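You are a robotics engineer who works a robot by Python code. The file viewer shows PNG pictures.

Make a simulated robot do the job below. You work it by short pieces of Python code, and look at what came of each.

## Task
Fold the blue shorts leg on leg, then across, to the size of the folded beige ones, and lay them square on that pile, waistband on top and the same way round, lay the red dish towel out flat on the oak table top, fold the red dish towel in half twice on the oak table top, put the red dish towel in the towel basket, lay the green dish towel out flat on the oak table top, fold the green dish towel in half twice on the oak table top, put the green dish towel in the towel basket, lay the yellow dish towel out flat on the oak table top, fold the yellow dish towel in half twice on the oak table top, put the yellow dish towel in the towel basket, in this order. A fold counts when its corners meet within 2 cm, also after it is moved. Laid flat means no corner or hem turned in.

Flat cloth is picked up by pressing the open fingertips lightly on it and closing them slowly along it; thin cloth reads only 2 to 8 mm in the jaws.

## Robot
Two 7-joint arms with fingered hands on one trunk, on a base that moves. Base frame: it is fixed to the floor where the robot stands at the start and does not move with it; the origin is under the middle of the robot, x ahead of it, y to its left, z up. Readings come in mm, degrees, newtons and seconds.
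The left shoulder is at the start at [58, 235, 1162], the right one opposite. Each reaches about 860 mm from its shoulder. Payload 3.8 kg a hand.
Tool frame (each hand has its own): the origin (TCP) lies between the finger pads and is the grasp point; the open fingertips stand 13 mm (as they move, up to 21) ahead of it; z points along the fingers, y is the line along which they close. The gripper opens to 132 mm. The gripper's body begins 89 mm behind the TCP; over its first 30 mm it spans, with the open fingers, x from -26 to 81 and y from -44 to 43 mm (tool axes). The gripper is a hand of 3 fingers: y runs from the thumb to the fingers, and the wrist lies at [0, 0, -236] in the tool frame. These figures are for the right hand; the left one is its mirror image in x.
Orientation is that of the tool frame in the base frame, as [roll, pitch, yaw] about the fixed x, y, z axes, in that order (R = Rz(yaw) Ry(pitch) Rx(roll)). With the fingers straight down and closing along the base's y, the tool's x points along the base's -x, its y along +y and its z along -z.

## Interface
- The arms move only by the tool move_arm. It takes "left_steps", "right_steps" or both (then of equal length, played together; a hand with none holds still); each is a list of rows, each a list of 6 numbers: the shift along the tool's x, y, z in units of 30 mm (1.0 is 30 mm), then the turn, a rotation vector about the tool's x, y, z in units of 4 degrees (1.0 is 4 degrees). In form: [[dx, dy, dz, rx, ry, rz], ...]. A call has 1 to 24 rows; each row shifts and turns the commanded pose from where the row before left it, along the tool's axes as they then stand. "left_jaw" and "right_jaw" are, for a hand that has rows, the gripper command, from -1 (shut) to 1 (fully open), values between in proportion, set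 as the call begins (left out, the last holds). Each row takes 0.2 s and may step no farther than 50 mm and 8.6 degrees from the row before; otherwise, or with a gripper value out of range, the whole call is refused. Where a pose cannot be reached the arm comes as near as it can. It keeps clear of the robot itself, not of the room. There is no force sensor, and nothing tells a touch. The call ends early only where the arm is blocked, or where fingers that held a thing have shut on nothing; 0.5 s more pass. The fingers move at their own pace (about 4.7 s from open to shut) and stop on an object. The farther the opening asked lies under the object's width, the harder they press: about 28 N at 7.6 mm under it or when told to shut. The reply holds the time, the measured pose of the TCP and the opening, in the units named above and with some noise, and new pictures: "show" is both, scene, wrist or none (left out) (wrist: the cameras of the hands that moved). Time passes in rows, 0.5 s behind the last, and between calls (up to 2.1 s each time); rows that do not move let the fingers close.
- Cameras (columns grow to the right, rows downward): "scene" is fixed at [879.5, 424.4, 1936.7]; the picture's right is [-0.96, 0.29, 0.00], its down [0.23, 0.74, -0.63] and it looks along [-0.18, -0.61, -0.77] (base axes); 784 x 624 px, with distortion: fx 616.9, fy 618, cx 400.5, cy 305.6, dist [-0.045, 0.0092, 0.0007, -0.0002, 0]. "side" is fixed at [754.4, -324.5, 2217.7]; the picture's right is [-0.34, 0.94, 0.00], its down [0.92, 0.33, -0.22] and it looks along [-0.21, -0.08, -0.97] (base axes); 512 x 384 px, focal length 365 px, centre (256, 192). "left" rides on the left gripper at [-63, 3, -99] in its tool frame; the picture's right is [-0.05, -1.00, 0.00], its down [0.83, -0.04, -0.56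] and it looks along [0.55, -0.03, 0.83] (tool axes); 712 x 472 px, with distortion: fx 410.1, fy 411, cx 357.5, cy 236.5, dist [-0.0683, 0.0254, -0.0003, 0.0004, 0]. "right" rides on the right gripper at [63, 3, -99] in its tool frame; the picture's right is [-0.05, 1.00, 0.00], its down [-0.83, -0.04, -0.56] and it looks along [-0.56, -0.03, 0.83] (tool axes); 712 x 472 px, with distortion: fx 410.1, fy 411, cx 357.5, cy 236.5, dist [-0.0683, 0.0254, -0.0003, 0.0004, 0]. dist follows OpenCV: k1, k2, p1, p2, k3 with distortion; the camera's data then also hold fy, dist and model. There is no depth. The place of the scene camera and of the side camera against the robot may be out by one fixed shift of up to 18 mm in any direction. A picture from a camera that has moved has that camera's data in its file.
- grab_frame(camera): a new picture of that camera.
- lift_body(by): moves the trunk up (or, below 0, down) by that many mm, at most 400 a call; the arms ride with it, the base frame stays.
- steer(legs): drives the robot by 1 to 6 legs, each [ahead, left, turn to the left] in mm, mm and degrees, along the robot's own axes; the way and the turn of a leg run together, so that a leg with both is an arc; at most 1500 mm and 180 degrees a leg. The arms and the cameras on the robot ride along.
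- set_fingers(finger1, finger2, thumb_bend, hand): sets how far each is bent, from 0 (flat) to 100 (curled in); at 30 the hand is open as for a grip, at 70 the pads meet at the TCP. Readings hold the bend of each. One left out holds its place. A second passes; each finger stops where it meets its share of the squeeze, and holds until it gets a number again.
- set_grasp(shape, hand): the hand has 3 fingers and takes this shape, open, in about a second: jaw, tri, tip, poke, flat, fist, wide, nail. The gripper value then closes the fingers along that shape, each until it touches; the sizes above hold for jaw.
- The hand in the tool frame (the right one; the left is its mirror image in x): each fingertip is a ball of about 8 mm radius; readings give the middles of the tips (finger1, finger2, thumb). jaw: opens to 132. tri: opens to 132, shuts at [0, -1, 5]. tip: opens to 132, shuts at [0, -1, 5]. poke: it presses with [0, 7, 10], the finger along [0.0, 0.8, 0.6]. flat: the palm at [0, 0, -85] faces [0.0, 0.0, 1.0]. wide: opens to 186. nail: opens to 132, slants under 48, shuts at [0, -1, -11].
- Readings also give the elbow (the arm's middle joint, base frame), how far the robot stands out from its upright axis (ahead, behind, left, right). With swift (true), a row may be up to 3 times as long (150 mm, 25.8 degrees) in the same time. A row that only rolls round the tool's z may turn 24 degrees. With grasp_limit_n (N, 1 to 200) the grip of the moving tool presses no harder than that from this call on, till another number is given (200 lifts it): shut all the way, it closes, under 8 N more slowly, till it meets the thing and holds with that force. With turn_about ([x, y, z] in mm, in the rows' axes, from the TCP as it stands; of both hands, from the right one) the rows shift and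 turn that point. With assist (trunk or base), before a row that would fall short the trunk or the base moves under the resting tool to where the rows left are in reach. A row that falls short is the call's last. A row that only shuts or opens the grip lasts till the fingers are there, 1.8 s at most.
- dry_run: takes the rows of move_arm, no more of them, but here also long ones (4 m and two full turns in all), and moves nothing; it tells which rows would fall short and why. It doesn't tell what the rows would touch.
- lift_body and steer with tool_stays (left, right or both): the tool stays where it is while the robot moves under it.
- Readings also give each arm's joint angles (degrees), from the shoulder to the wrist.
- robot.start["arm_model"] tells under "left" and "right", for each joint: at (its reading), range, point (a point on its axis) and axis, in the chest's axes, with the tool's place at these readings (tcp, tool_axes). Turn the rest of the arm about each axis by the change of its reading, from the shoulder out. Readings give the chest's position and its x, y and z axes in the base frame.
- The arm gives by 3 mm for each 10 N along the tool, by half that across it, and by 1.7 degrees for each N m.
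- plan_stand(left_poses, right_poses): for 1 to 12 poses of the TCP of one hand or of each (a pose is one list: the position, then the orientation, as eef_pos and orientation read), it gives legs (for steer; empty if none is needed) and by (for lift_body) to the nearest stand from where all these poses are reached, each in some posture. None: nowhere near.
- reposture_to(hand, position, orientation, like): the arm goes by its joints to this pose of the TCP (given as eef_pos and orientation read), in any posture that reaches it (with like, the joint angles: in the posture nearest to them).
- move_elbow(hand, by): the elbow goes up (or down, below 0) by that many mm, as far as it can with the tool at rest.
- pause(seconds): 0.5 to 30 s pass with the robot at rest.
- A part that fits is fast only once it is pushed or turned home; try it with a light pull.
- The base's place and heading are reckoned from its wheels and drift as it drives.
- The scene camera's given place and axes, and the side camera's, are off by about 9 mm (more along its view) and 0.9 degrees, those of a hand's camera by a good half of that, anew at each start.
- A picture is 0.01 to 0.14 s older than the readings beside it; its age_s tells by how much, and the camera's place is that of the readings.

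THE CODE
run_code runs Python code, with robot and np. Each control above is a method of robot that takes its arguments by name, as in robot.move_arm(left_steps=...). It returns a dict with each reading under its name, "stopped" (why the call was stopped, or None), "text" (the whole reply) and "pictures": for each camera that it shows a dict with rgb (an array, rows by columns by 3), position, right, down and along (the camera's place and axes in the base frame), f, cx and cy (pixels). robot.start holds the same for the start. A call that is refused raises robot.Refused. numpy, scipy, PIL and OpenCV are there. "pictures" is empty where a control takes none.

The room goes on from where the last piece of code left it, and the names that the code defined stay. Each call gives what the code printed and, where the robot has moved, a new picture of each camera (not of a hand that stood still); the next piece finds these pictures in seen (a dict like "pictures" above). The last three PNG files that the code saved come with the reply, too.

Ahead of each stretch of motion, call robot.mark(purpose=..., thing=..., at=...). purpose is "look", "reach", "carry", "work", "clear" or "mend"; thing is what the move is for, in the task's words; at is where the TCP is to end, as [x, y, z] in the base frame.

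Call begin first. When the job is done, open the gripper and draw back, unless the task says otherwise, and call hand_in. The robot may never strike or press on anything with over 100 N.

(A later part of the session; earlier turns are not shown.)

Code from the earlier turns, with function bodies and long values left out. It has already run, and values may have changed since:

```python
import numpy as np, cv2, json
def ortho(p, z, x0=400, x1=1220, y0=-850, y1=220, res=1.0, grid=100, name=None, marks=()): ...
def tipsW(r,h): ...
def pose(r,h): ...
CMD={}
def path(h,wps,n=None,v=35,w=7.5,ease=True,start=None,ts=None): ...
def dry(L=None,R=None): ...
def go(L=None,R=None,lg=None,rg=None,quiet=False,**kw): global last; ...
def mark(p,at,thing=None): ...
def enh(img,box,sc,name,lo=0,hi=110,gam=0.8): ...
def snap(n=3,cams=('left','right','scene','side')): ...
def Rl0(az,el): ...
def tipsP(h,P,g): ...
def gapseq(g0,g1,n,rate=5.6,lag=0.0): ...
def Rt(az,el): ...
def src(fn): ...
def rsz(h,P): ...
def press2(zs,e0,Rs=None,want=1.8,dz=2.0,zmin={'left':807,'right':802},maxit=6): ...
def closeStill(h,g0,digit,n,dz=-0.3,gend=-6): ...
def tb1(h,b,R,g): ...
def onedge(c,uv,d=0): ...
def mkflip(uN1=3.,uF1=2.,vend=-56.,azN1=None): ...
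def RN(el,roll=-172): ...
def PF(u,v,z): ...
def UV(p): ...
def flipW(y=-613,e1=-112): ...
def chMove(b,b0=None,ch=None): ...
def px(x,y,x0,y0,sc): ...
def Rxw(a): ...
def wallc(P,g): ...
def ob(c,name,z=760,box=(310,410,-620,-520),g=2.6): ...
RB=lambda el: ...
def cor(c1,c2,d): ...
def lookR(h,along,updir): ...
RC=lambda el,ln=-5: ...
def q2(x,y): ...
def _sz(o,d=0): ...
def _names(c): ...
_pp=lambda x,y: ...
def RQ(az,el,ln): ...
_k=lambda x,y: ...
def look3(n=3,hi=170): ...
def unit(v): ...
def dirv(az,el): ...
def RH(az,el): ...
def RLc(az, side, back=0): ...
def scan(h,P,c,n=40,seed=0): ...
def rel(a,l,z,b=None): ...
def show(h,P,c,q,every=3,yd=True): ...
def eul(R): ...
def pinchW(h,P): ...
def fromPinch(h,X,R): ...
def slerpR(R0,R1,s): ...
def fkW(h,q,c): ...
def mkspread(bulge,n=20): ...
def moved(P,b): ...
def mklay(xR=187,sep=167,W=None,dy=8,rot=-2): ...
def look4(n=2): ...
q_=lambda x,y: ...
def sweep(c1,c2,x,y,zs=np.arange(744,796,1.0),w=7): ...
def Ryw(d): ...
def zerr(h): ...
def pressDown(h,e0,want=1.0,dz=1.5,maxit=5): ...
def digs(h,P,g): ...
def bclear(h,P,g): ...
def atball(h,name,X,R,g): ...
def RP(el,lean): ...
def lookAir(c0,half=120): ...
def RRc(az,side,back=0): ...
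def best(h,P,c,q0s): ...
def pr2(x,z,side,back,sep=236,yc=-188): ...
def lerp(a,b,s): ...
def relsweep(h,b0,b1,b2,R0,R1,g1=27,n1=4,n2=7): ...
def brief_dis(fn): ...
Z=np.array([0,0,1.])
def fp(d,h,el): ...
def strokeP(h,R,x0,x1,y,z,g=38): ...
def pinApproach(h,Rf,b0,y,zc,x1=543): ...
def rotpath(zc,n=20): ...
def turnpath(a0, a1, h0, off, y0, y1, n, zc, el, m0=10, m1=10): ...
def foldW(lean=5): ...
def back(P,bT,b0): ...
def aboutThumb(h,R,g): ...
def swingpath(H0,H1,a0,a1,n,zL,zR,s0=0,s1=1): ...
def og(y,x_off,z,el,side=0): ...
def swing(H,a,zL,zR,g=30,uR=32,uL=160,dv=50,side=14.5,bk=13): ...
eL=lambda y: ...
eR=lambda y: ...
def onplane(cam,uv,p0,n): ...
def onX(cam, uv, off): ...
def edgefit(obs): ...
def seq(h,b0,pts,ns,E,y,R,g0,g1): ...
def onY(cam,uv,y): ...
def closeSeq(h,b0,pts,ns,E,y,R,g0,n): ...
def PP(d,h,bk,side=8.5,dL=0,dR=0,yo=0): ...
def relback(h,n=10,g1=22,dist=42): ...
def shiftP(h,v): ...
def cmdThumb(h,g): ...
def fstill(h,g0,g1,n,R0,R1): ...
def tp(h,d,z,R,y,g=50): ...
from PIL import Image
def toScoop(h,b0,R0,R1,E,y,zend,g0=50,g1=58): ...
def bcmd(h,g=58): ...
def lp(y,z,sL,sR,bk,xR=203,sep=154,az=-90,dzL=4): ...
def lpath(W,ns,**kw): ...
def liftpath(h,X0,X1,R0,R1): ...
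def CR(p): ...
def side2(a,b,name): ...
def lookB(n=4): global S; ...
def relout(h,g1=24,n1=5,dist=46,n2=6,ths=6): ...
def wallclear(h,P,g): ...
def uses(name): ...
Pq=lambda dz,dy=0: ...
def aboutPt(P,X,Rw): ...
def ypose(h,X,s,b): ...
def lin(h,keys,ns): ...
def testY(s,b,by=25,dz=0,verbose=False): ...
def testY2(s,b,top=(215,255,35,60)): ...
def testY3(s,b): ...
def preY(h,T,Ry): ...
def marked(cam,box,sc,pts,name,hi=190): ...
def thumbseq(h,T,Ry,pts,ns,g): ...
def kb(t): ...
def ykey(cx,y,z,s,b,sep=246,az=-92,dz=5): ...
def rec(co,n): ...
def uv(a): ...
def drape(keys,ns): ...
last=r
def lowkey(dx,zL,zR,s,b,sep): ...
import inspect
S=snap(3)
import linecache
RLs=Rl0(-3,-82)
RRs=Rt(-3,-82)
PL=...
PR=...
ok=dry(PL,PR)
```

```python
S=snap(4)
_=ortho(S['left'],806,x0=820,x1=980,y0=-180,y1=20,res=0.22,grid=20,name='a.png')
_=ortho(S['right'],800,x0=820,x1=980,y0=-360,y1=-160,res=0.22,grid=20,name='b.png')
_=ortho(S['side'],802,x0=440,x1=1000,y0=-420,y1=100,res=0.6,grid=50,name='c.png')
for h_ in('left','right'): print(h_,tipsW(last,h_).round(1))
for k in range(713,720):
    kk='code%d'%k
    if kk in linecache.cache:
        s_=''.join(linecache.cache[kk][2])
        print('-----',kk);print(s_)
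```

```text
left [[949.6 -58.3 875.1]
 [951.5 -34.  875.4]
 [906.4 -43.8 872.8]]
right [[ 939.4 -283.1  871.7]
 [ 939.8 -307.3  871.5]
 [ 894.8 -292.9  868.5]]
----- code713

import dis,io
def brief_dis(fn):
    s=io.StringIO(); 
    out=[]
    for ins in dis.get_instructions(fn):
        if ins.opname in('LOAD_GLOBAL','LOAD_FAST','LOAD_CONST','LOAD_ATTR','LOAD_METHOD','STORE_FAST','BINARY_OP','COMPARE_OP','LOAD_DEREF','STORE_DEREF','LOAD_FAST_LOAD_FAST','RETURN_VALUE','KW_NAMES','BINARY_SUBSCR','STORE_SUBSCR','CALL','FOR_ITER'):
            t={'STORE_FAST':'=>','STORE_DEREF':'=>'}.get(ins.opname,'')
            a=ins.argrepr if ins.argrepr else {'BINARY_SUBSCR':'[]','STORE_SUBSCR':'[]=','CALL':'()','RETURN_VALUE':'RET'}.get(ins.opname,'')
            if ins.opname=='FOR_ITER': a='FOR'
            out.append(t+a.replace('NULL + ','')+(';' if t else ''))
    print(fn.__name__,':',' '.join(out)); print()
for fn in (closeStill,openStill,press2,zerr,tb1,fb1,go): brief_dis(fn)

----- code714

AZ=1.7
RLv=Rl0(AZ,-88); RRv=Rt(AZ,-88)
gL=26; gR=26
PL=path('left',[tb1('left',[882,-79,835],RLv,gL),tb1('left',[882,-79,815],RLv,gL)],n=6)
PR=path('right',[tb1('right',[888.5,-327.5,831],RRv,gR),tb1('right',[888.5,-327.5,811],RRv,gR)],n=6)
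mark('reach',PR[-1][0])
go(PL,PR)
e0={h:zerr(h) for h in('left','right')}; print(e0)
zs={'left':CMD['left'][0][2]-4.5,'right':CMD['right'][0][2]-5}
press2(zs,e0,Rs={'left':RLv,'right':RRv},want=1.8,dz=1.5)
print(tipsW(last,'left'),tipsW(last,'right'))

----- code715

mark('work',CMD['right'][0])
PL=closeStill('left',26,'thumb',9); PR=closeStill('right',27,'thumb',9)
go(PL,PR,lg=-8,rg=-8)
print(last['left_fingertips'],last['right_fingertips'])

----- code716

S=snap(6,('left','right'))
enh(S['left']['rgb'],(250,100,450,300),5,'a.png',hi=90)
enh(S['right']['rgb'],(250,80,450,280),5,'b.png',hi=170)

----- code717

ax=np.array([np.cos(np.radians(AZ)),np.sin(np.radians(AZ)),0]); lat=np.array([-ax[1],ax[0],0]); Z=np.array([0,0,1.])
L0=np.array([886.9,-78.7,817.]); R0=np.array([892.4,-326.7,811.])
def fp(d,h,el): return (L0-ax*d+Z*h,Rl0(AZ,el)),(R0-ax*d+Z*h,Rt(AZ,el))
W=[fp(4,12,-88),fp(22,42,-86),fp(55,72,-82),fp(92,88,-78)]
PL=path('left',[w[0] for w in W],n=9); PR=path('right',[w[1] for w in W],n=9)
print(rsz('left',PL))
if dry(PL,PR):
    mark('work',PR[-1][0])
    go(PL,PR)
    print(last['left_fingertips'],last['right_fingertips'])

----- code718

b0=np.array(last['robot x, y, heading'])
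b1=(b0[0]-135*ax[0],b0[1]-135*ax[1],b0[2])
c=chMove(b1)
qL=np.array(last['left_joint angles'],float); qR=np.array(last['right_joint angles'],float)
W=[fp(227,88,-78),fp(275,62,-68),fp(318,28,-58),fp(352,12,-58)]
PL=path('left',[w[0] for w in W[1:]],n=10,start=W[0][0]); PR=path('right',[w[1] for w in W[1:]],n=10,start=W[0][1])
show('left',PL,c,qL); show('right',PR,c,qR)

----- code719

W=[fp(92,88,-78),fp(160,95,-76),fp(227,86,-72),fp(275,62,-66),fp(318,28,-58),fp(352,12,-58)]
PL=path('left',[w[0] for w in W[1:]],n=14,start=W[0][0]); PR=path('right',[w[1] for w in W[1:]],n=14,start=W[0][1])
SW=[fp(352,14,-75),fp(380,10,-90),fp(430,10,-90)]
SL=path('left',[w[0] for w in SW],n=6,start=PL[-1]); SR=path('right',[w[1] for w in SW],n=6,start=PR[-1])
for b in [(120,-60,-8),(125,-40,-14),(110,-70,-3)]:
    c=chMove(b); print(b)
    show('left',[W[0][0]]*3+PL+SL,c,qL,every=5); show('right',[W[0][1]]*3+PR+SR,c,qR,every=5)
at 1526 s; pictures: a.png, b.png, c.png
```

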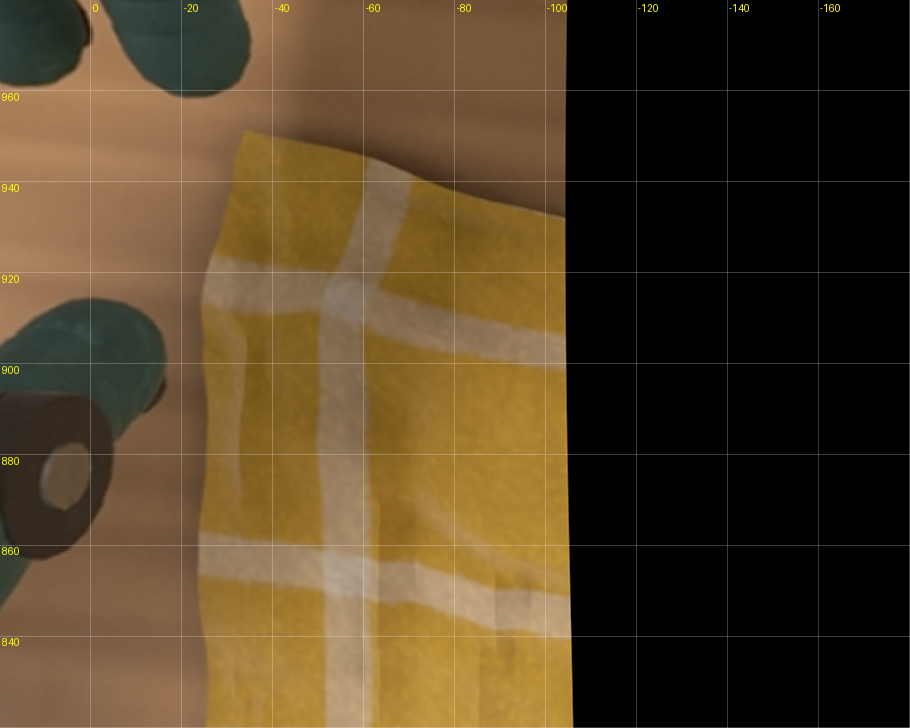

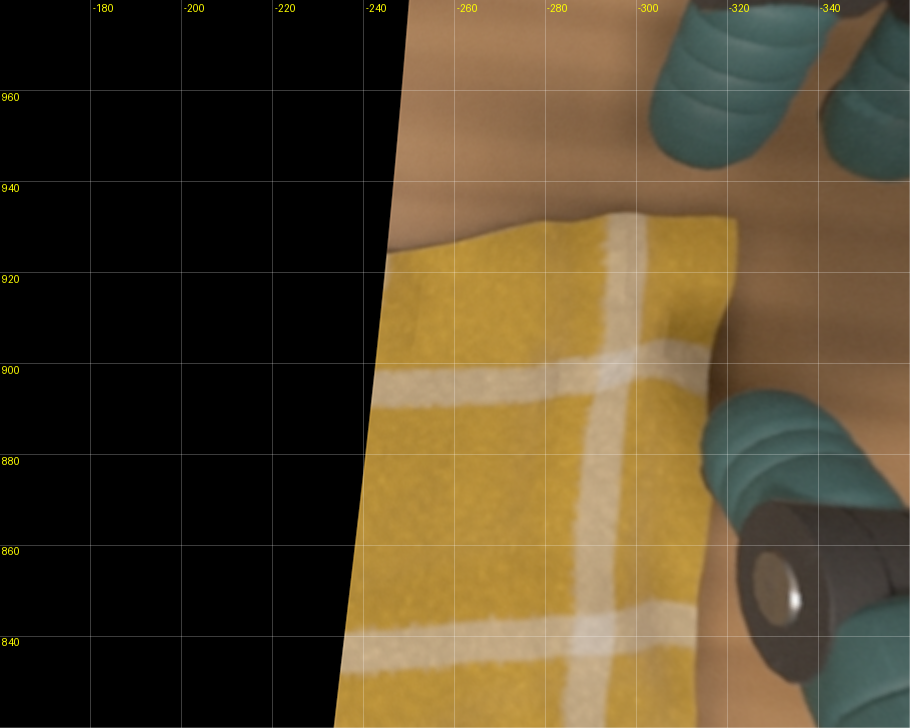

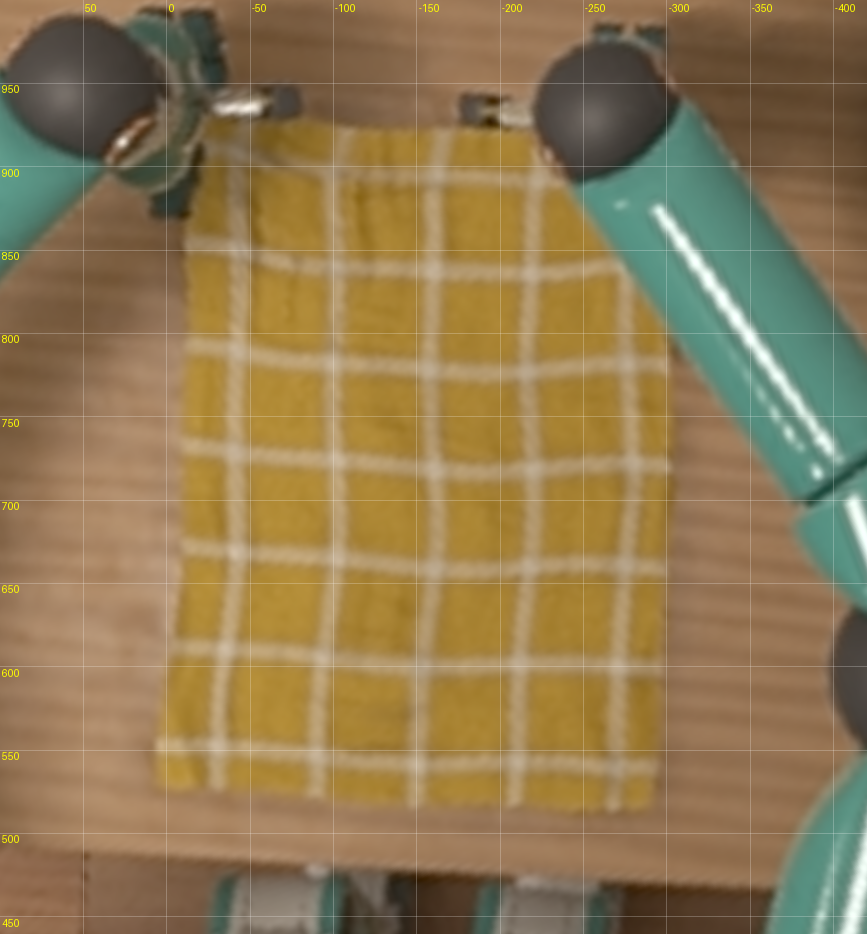

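```python
S0y=S
RLv=Rl0(-6,-88); RRv=Rt(-2,-88)
tLy=np.array([912.5,-48.5,0]); tRy=np.array([897.5,-296,0])
PL=path('left',[tb1('left',tLy+Z*838,RLv,27)],n=3)
PR=path('right',[tb1('right',tRy+Z*834,RRv,27)],n=3)
mark('reach',tb1('right',tRy+Z*806,RRv,27)[0])
go(PL,PR,quiet=True)
```

```text
err left [-1.2  0.8  0.5] [ 0.3 -0.3 -0. ] gap 28.5 tipz [839.6 840.  838.9]
  err right [-1.1 -0.   0.7] [ 0.1 -0.3  0.1] gap 27.7 tipz [836.4 836.  834.7]
at 1527 s; pictures: scene, right, left, side
```

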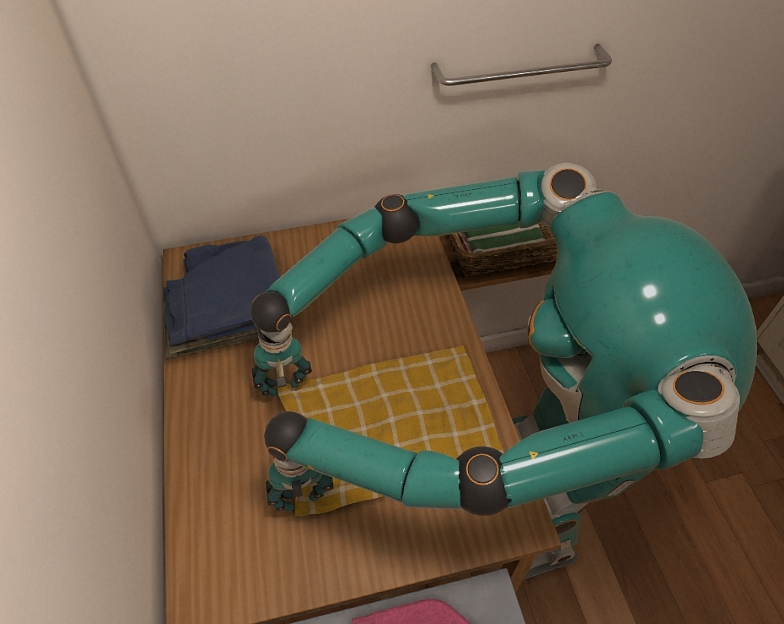

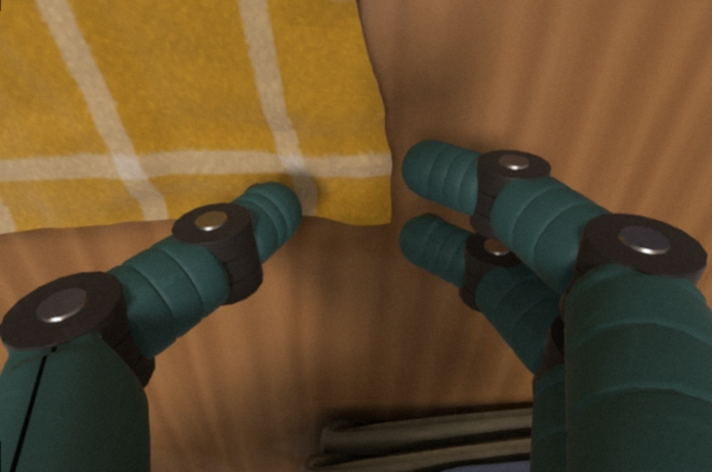

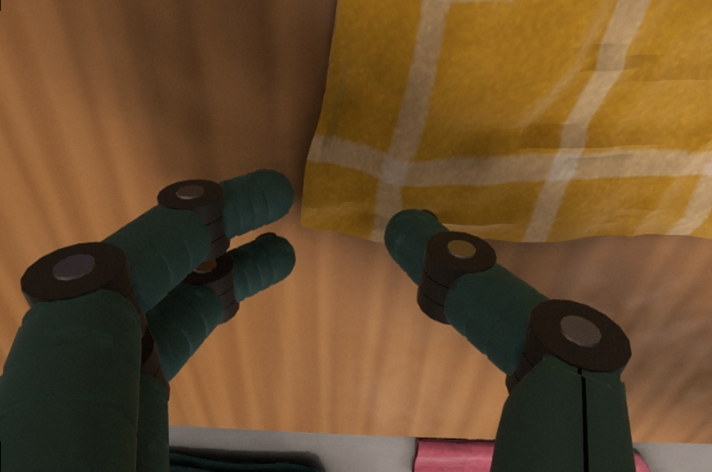

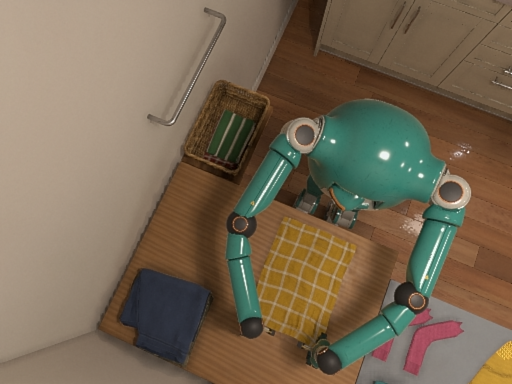

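```python
S=snap(5)
_=ortho(S['left'],806,x0=820,x1=980,y0=-180,y1=20,res=0.22,grid=20,name='a.png')
_=ortho(S['right'],800,x0=820,x1=980,y0=-360,y1=-160,res=0.22,grid=20,name='b.png')
Image.fromarray(np.hstack([S['left']['rgb'],S['right']['rgb']]).astype('u1')).save('c.png')
for h_ in('left','right'): print(h_,tipsW(last,h_).round(1),S[h_]['position'],S0y[h_]['position'])
```

```text
left [[952.8 -64.  839.6]
 [955.9 -39.8 840. ]
 [910.3 -47.5 838.9]] [ 919.8 -118.   943.3] [ 915.3 -112.6  978.1]
right [[ 939.9 -285.5  836.4]
 [ 940.7 -309.7  836. ]
 [ 895.4 -296.   834.7]] [ 922.3 -238.1  936.5] [ 919.1 -235.3  970.9]
at 1527 s; pictures: a.png, b.png, c.png
```

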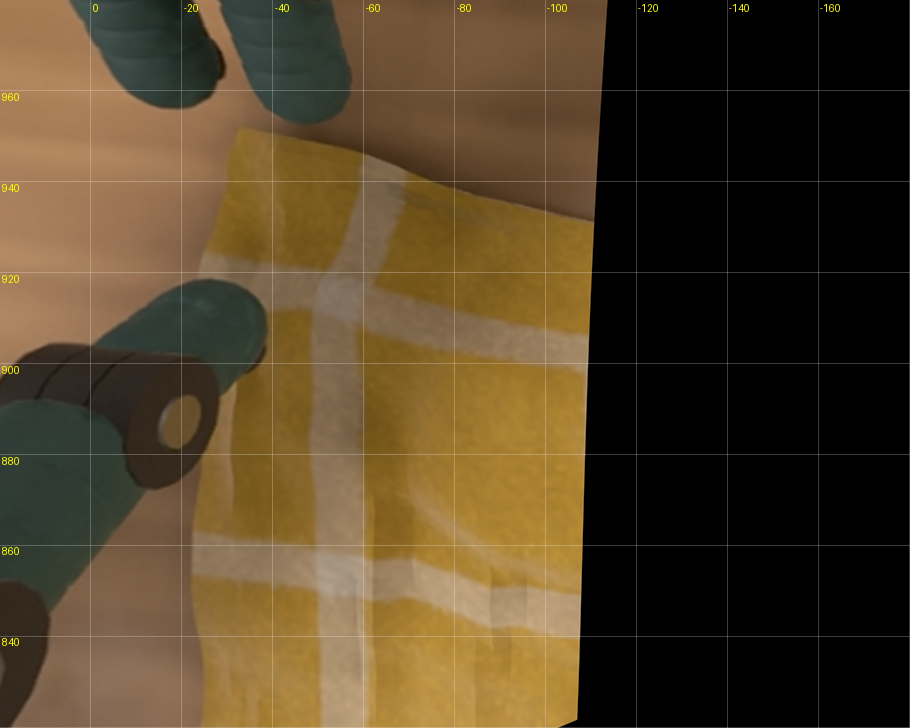

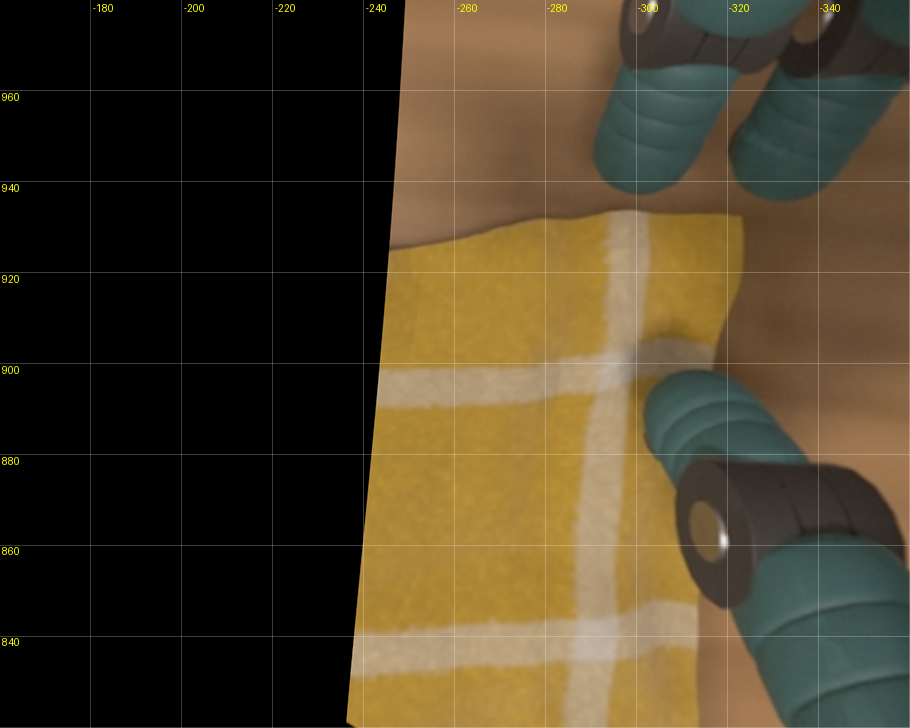

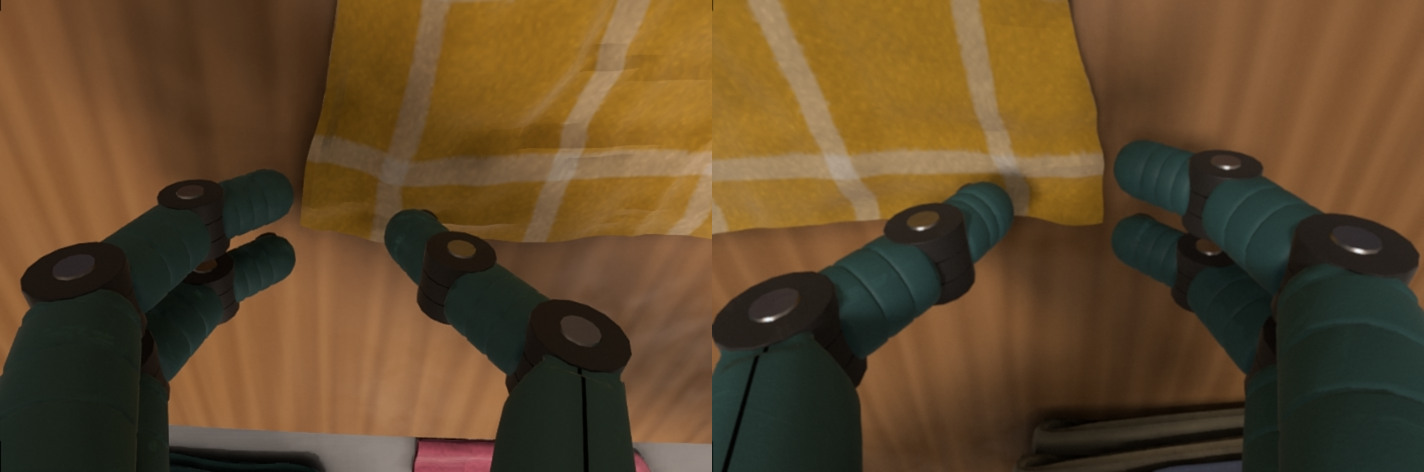

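```python
PL=path('left',[tb1('left',tLy+Z*815.5,RLv,27)],n=3)
PR=path('right',[tb1('right',tRy+Z*811,RRv,27)],n=3)
go(PL,PR,quiet=True)
e0={h:zerr(h) for h in('left','right')}; print(e0)
zs={'left':CMD['left'][0][2]-5,'right':CMD['right'][0][2]-5.5}
press2(zs,e0,Rs={'left':RLv,'right':RRv},want=1.8,dz=1.5)
print(tipsW(last,'left'),tipsW(last,'right'))
```

```text
err left [-1.3 -0.   0.3] [ 0.2 -0.3 -0. ] gap 28.5 tipz [816.9 817.3 816.2]
  err right [-0.4  0.3  0.7] [-0.  -0.3  0.1] gap 27.7 tipz [813.4 813.  811.7]
{'left': np.float64(0.3419931675977068), 'right': np.float64(0.7419931675976841)}
  err left [-1.4 -0.1  0.6] [ 0.2 -0.3 -0. ] gap 28.5 tipz [812.2 812.6 811.5]
  err right [-0.2 -0.   1. ] [ 0.1 -0.3 -0. ] gap 27.7 tipz [808.2 807.8 806.5]
left 815.9 preload 0.3 tipz [812.2 812.6 811.5]
right 810.9 preload 0.3 tipz [808.2 807.8 806.5]
  err left [-1.6 -0.   1.4] [ 0.2 -0.3 -0. ] gap 28.5 tipz [811.5 811.9 810.8]
  err right [-0.7 -0.   2. ] [ 0.1 -0.3 -0. ] gap 28.1 tipz [807.7 807.3 807. ]
left 814.4 preload 1.1 tipz [811.5 811.9 810.8]
right 809.4 preload 1.3 tipz [807.7 807.3 807. ]
  err left [-1.6 -0.   2.8] [ 0.2 -0.2  0.1] gap 26.9 tipz [812.  812.4 812.5]
  err right [-1.2 -0.   2.6] [ 0.1 -0.2 -0. ] gap 27.7 tipz [807.5 807.2 806.9]
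left 813.5 preload 2.48 tipz [812.  812.4 812.5]
right 808.7 preload 1.83 tipz [807.5 807.2 806.9]
[[952.4 -64.8 812. ]
 [955.4 -40.6 812.4]
 [910.9 -48.8 812.5]] [[ 939.8 -285.5  807.5]
 [ 940.5 -309.7  807.2]
 [ 895.8 -295.8  806.9]]
at 1530 s; pictures: scene, right, left, side
```

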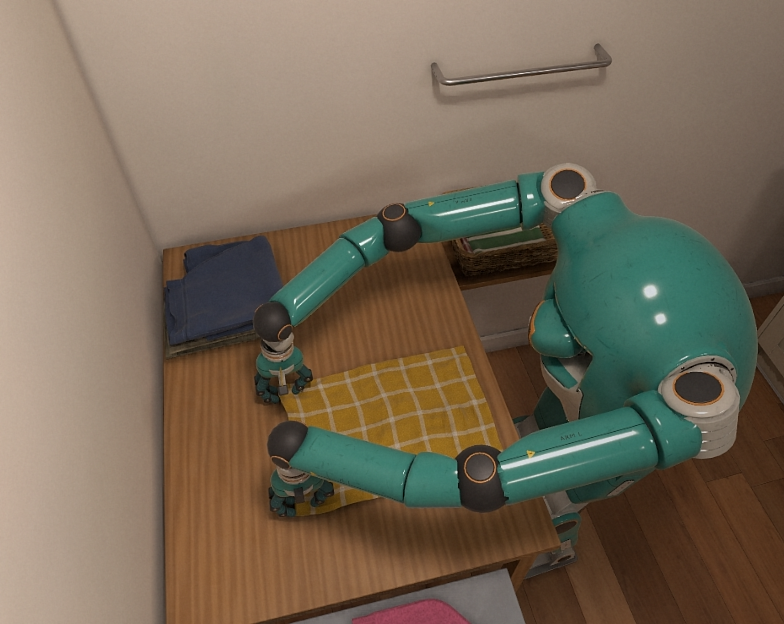

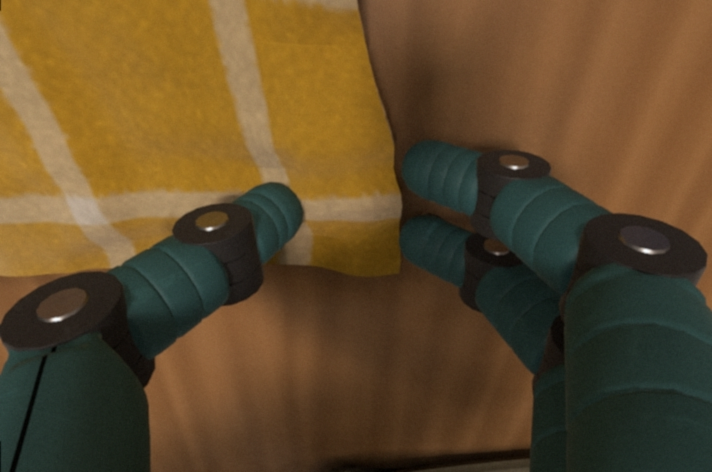

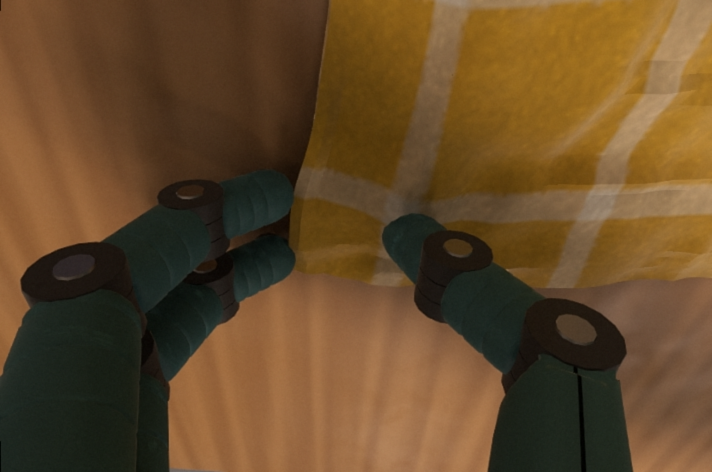

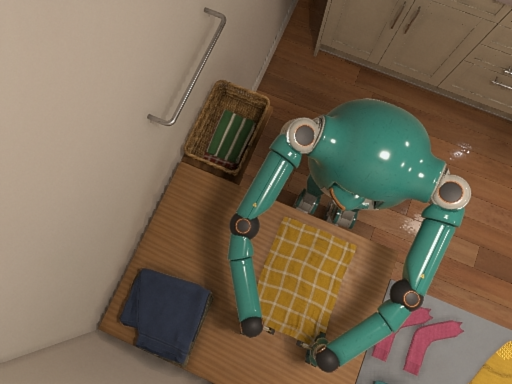

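```python
mark('work',CMD['right'][0])
PL=closeStill('left',27,'thumb',9,dz=0.3); PR=closeStill('right',27,'thumb',9)
go(PL,PR,lg=-8,rg=-8)
print(last['left_fingertips'],last['right_fingertips'])
print(tipsW(last,'left').round(1),tipsW(last,'right').round(1))
```

```text
t 1532.3 stopped None base [282.7, -106.9, -3.0] chest [297.0, -105.0, 1147.3] trunk [-442.0, 39.0]
  left [916.1, -50.2, 816.9] [177.7, 0.0, 84.0] gap 0.0 q [ 93.  28. -72.  49.  81. -81.  38.] el [ 674.  132. 1095.]
  right [902.4, -294.6, 811.4] [177.6, -0.2, 88.1] gap 0.0 q [ 90.  37. -72.  56.  82. -79.  36.] el [ 633. -436. 1095.]
  err left [-1.5 -1.2  3.7] [-0.  -0.3 -0. ] gap 0.0 tipz [811.4 813.6 812.8]
  err right [-0.2  1.6  3.5] [ 0.2 -0.4  0.1] gap 0.0 tipz [806.7 806.  807.7]
[[-12.4, 8.6, 5.8], [12.1, -2.8, 3.2], [-0.2, -3.0, 4.0]] [[12.2, 1.8, 4.8], [-12.0, 4.2, 5.5], [0.3, -3.7, 3.5]]
[[923.6 -63.5 811.4]
 [914.7 -37.9 813.6]
 [913.3 -50.1 812.8]] [[ 904.8 -282.5  806.7]
 [ 906.4 -306.7  806. ]
 [ 898.9 -294.2  807.7]]
at 1532 s; pictures: scene, right, left, side
```

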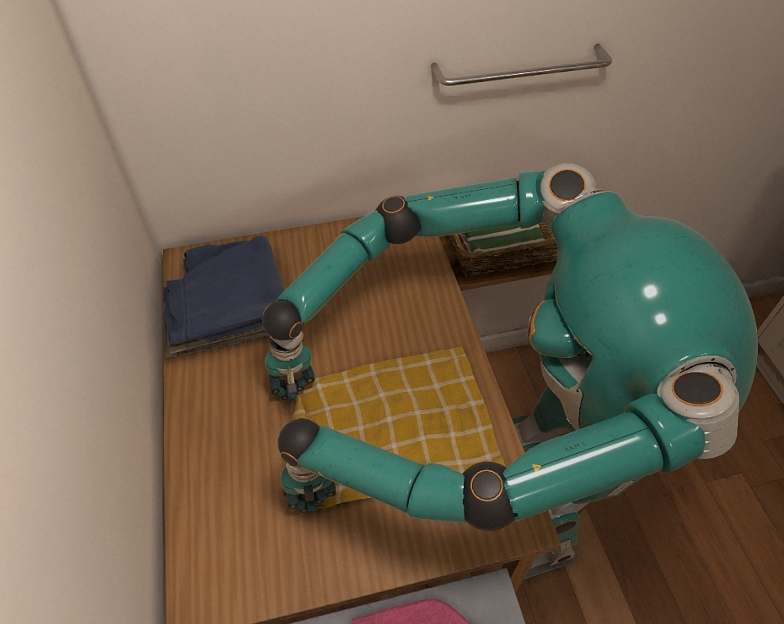

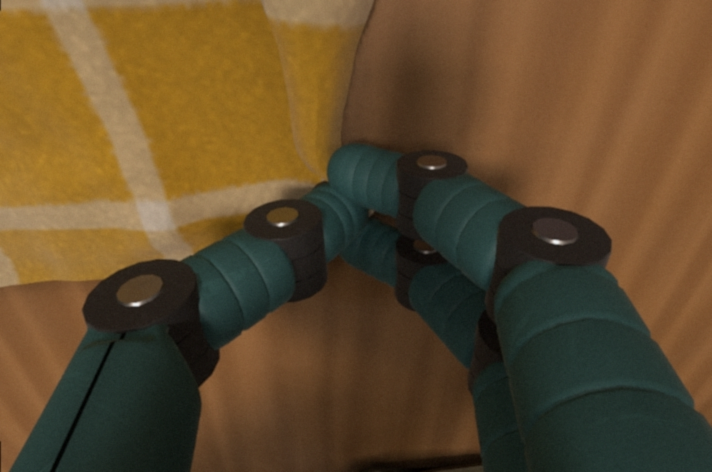

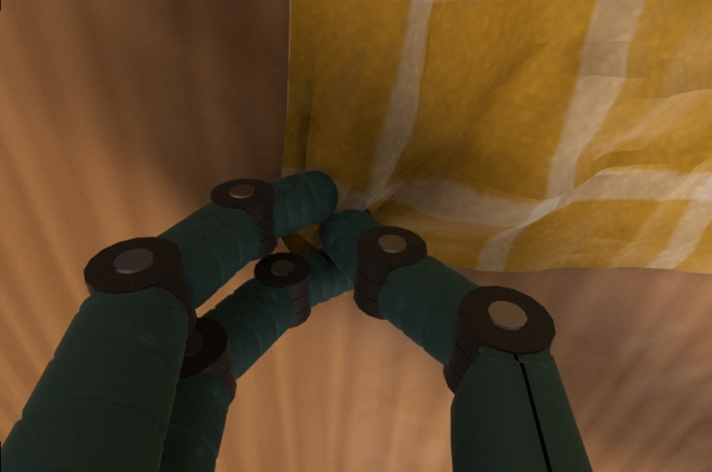

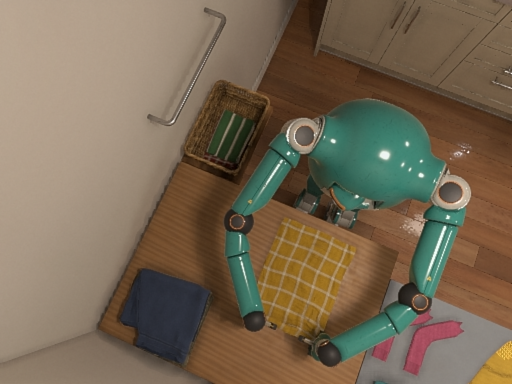

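```python
S=snap(8,('left','right'))
enh(S['left']['rgb'],(220,60,500,320),4,'a.png',hi=110)
enh(S['right']['rgb'],(220,40,480,300),4,'b.png',hi=170)
```

```text
at 1532 s; pictures: a.png, b.png
```

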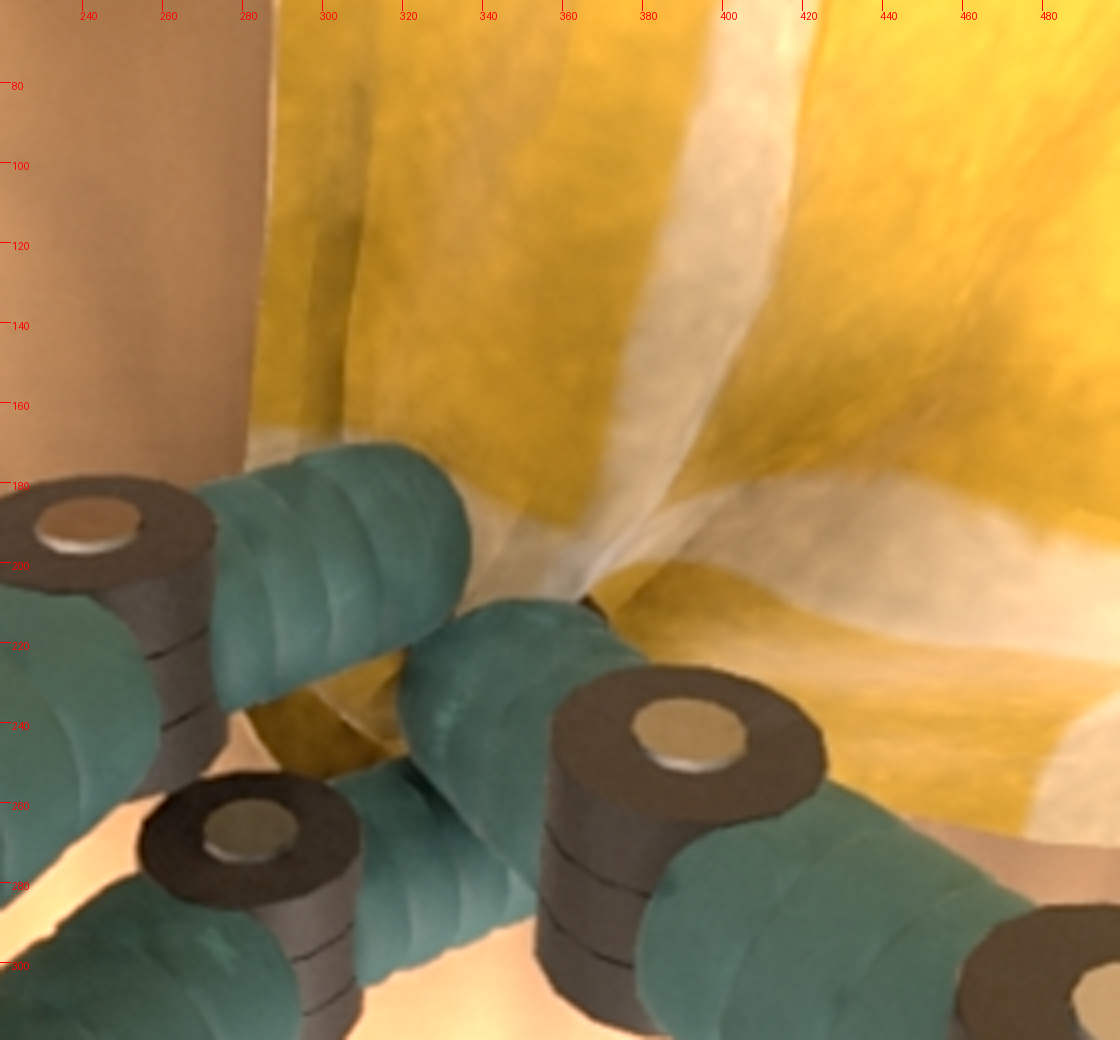

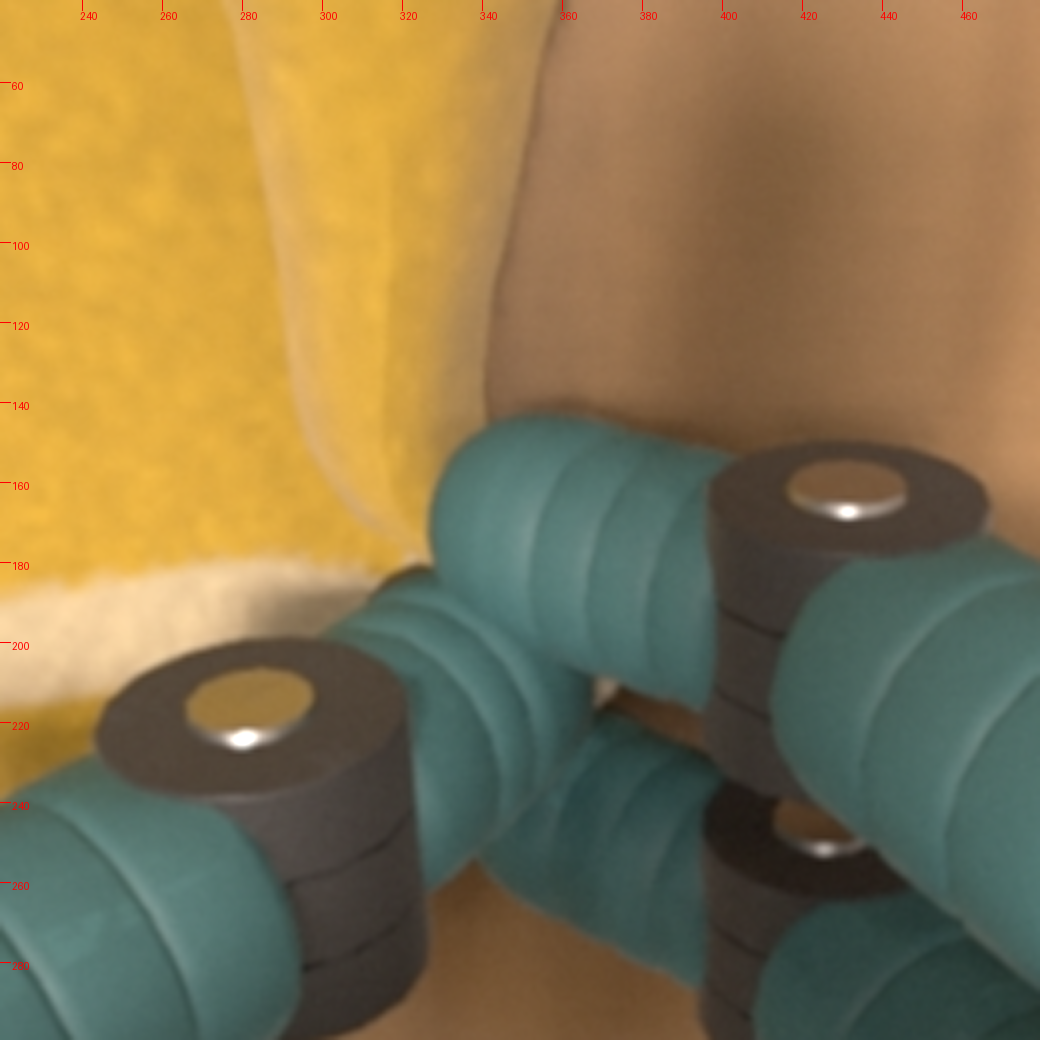

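```python
AZ1=-3.0
ax=np.array([np.cos(np.radians(AZ1)),np.sin(np.radians(AZ1)),0]); lat=np.array([-ax[1],ax[0],0])
L0=np.array([916.5,-49.5,817.]); R0=np.array([902.4,-295.5,811.])
def fp(d,h,el,w=0,aL=-6,aR=-2): return (L0-ax*d+Z*h+lat*w/2,Rl0(aL,el)),(R0-ax*d+Z*h-lat*w/2,Rt(aR,el))
W=[fp(4,12,-88),fp(22,42,-86,2,-5,-2)]
PL=path('left',[w[0] for w in W],n=5); PR=path('right',[w[1] for w in W],n=5)
print(rsz('left',PL))
mark('work',fp(92,88,-78)[1][0])
go(PL,PR,quiet=True)
print(last['left_fingertips'],last['right_fingertips'])
```

```text
([7, 13, 13, 13, 7], [0.0, 0.2, 0.8, 0.8, 0.4])
  err left [-1.2  0.1  0.8] [-0.1  0.1 -0.2] gap 0.0 tipz [855.  856.4 858.2]
  err right [-0.9 -0.8  0.8] [-0.  -0.1 -0. ] gap 0.0 tipz [849.9 850.8 852.3]
[[-12.3, 4.7, 5.2], [12.1, -2.8, 3.2], [-0.4, -0.5, 1.6]] [[11.5, 0.8, 4.0], [-12.5, -2.9, 2.8], [0.1, 1.4, 1.6]]
at 1534 s; pictures: scene, right, left, side
```

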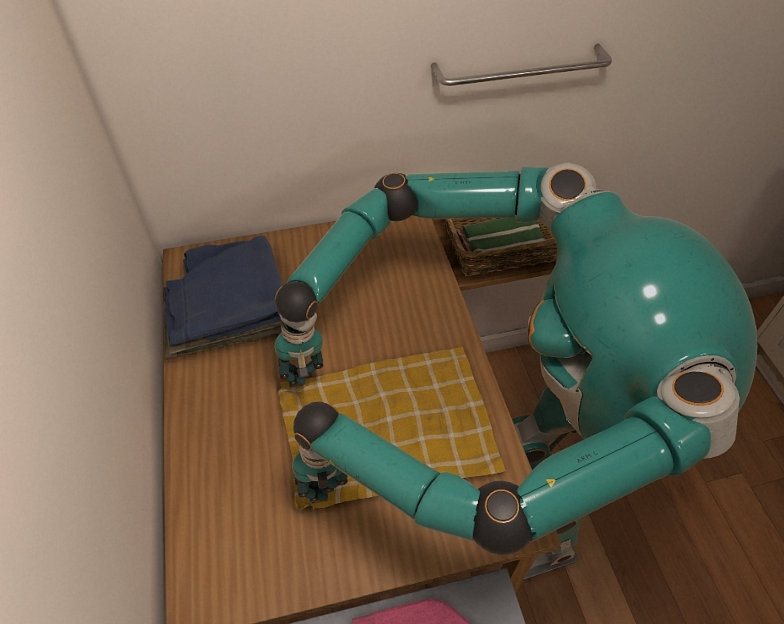

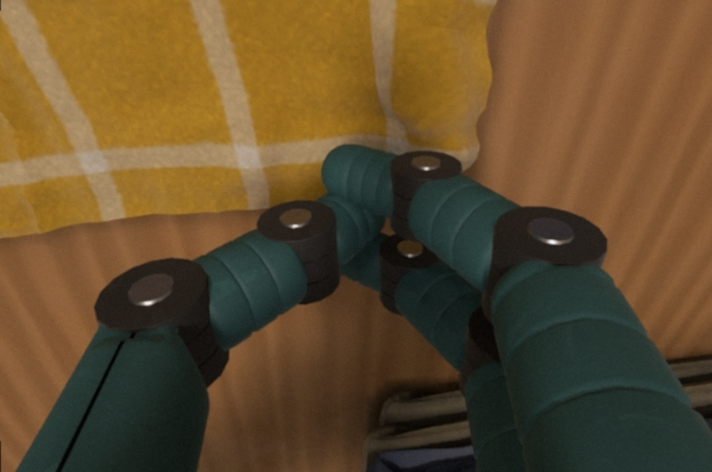

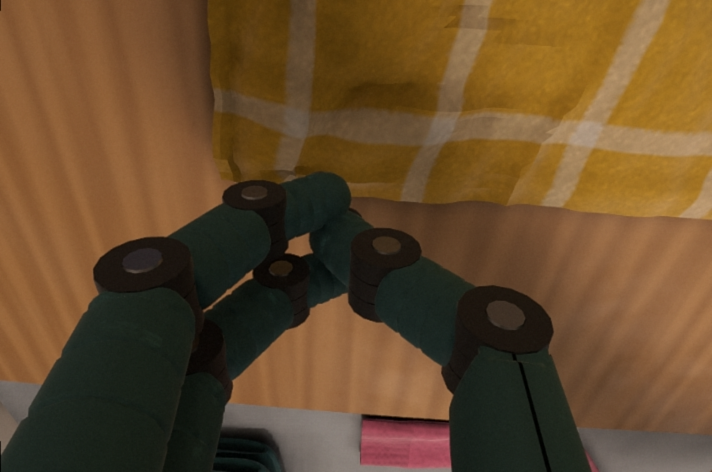

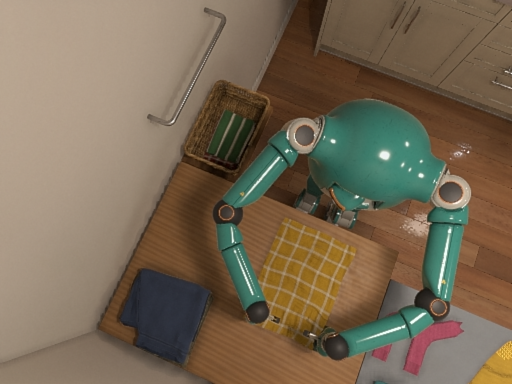

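```python
S=snap(6)
_=ortho(S['left'],806,x0=820,x1=980,y0=-180,y1=20,res=0.22,grid=20,name='a.png')
_=ortho(S['right'],800,x0=820,x1=980,y0=-360,y1=-160,res=0.22,grid=20,name='b.png')
_=ortho(S['scene'],801,x0=800,x1=1000,y0=-380,y1=40,res=0.35,grid=50,name='c.png')
```

```text
at 1535 s; pictures: a.png, b.png, c.png
```

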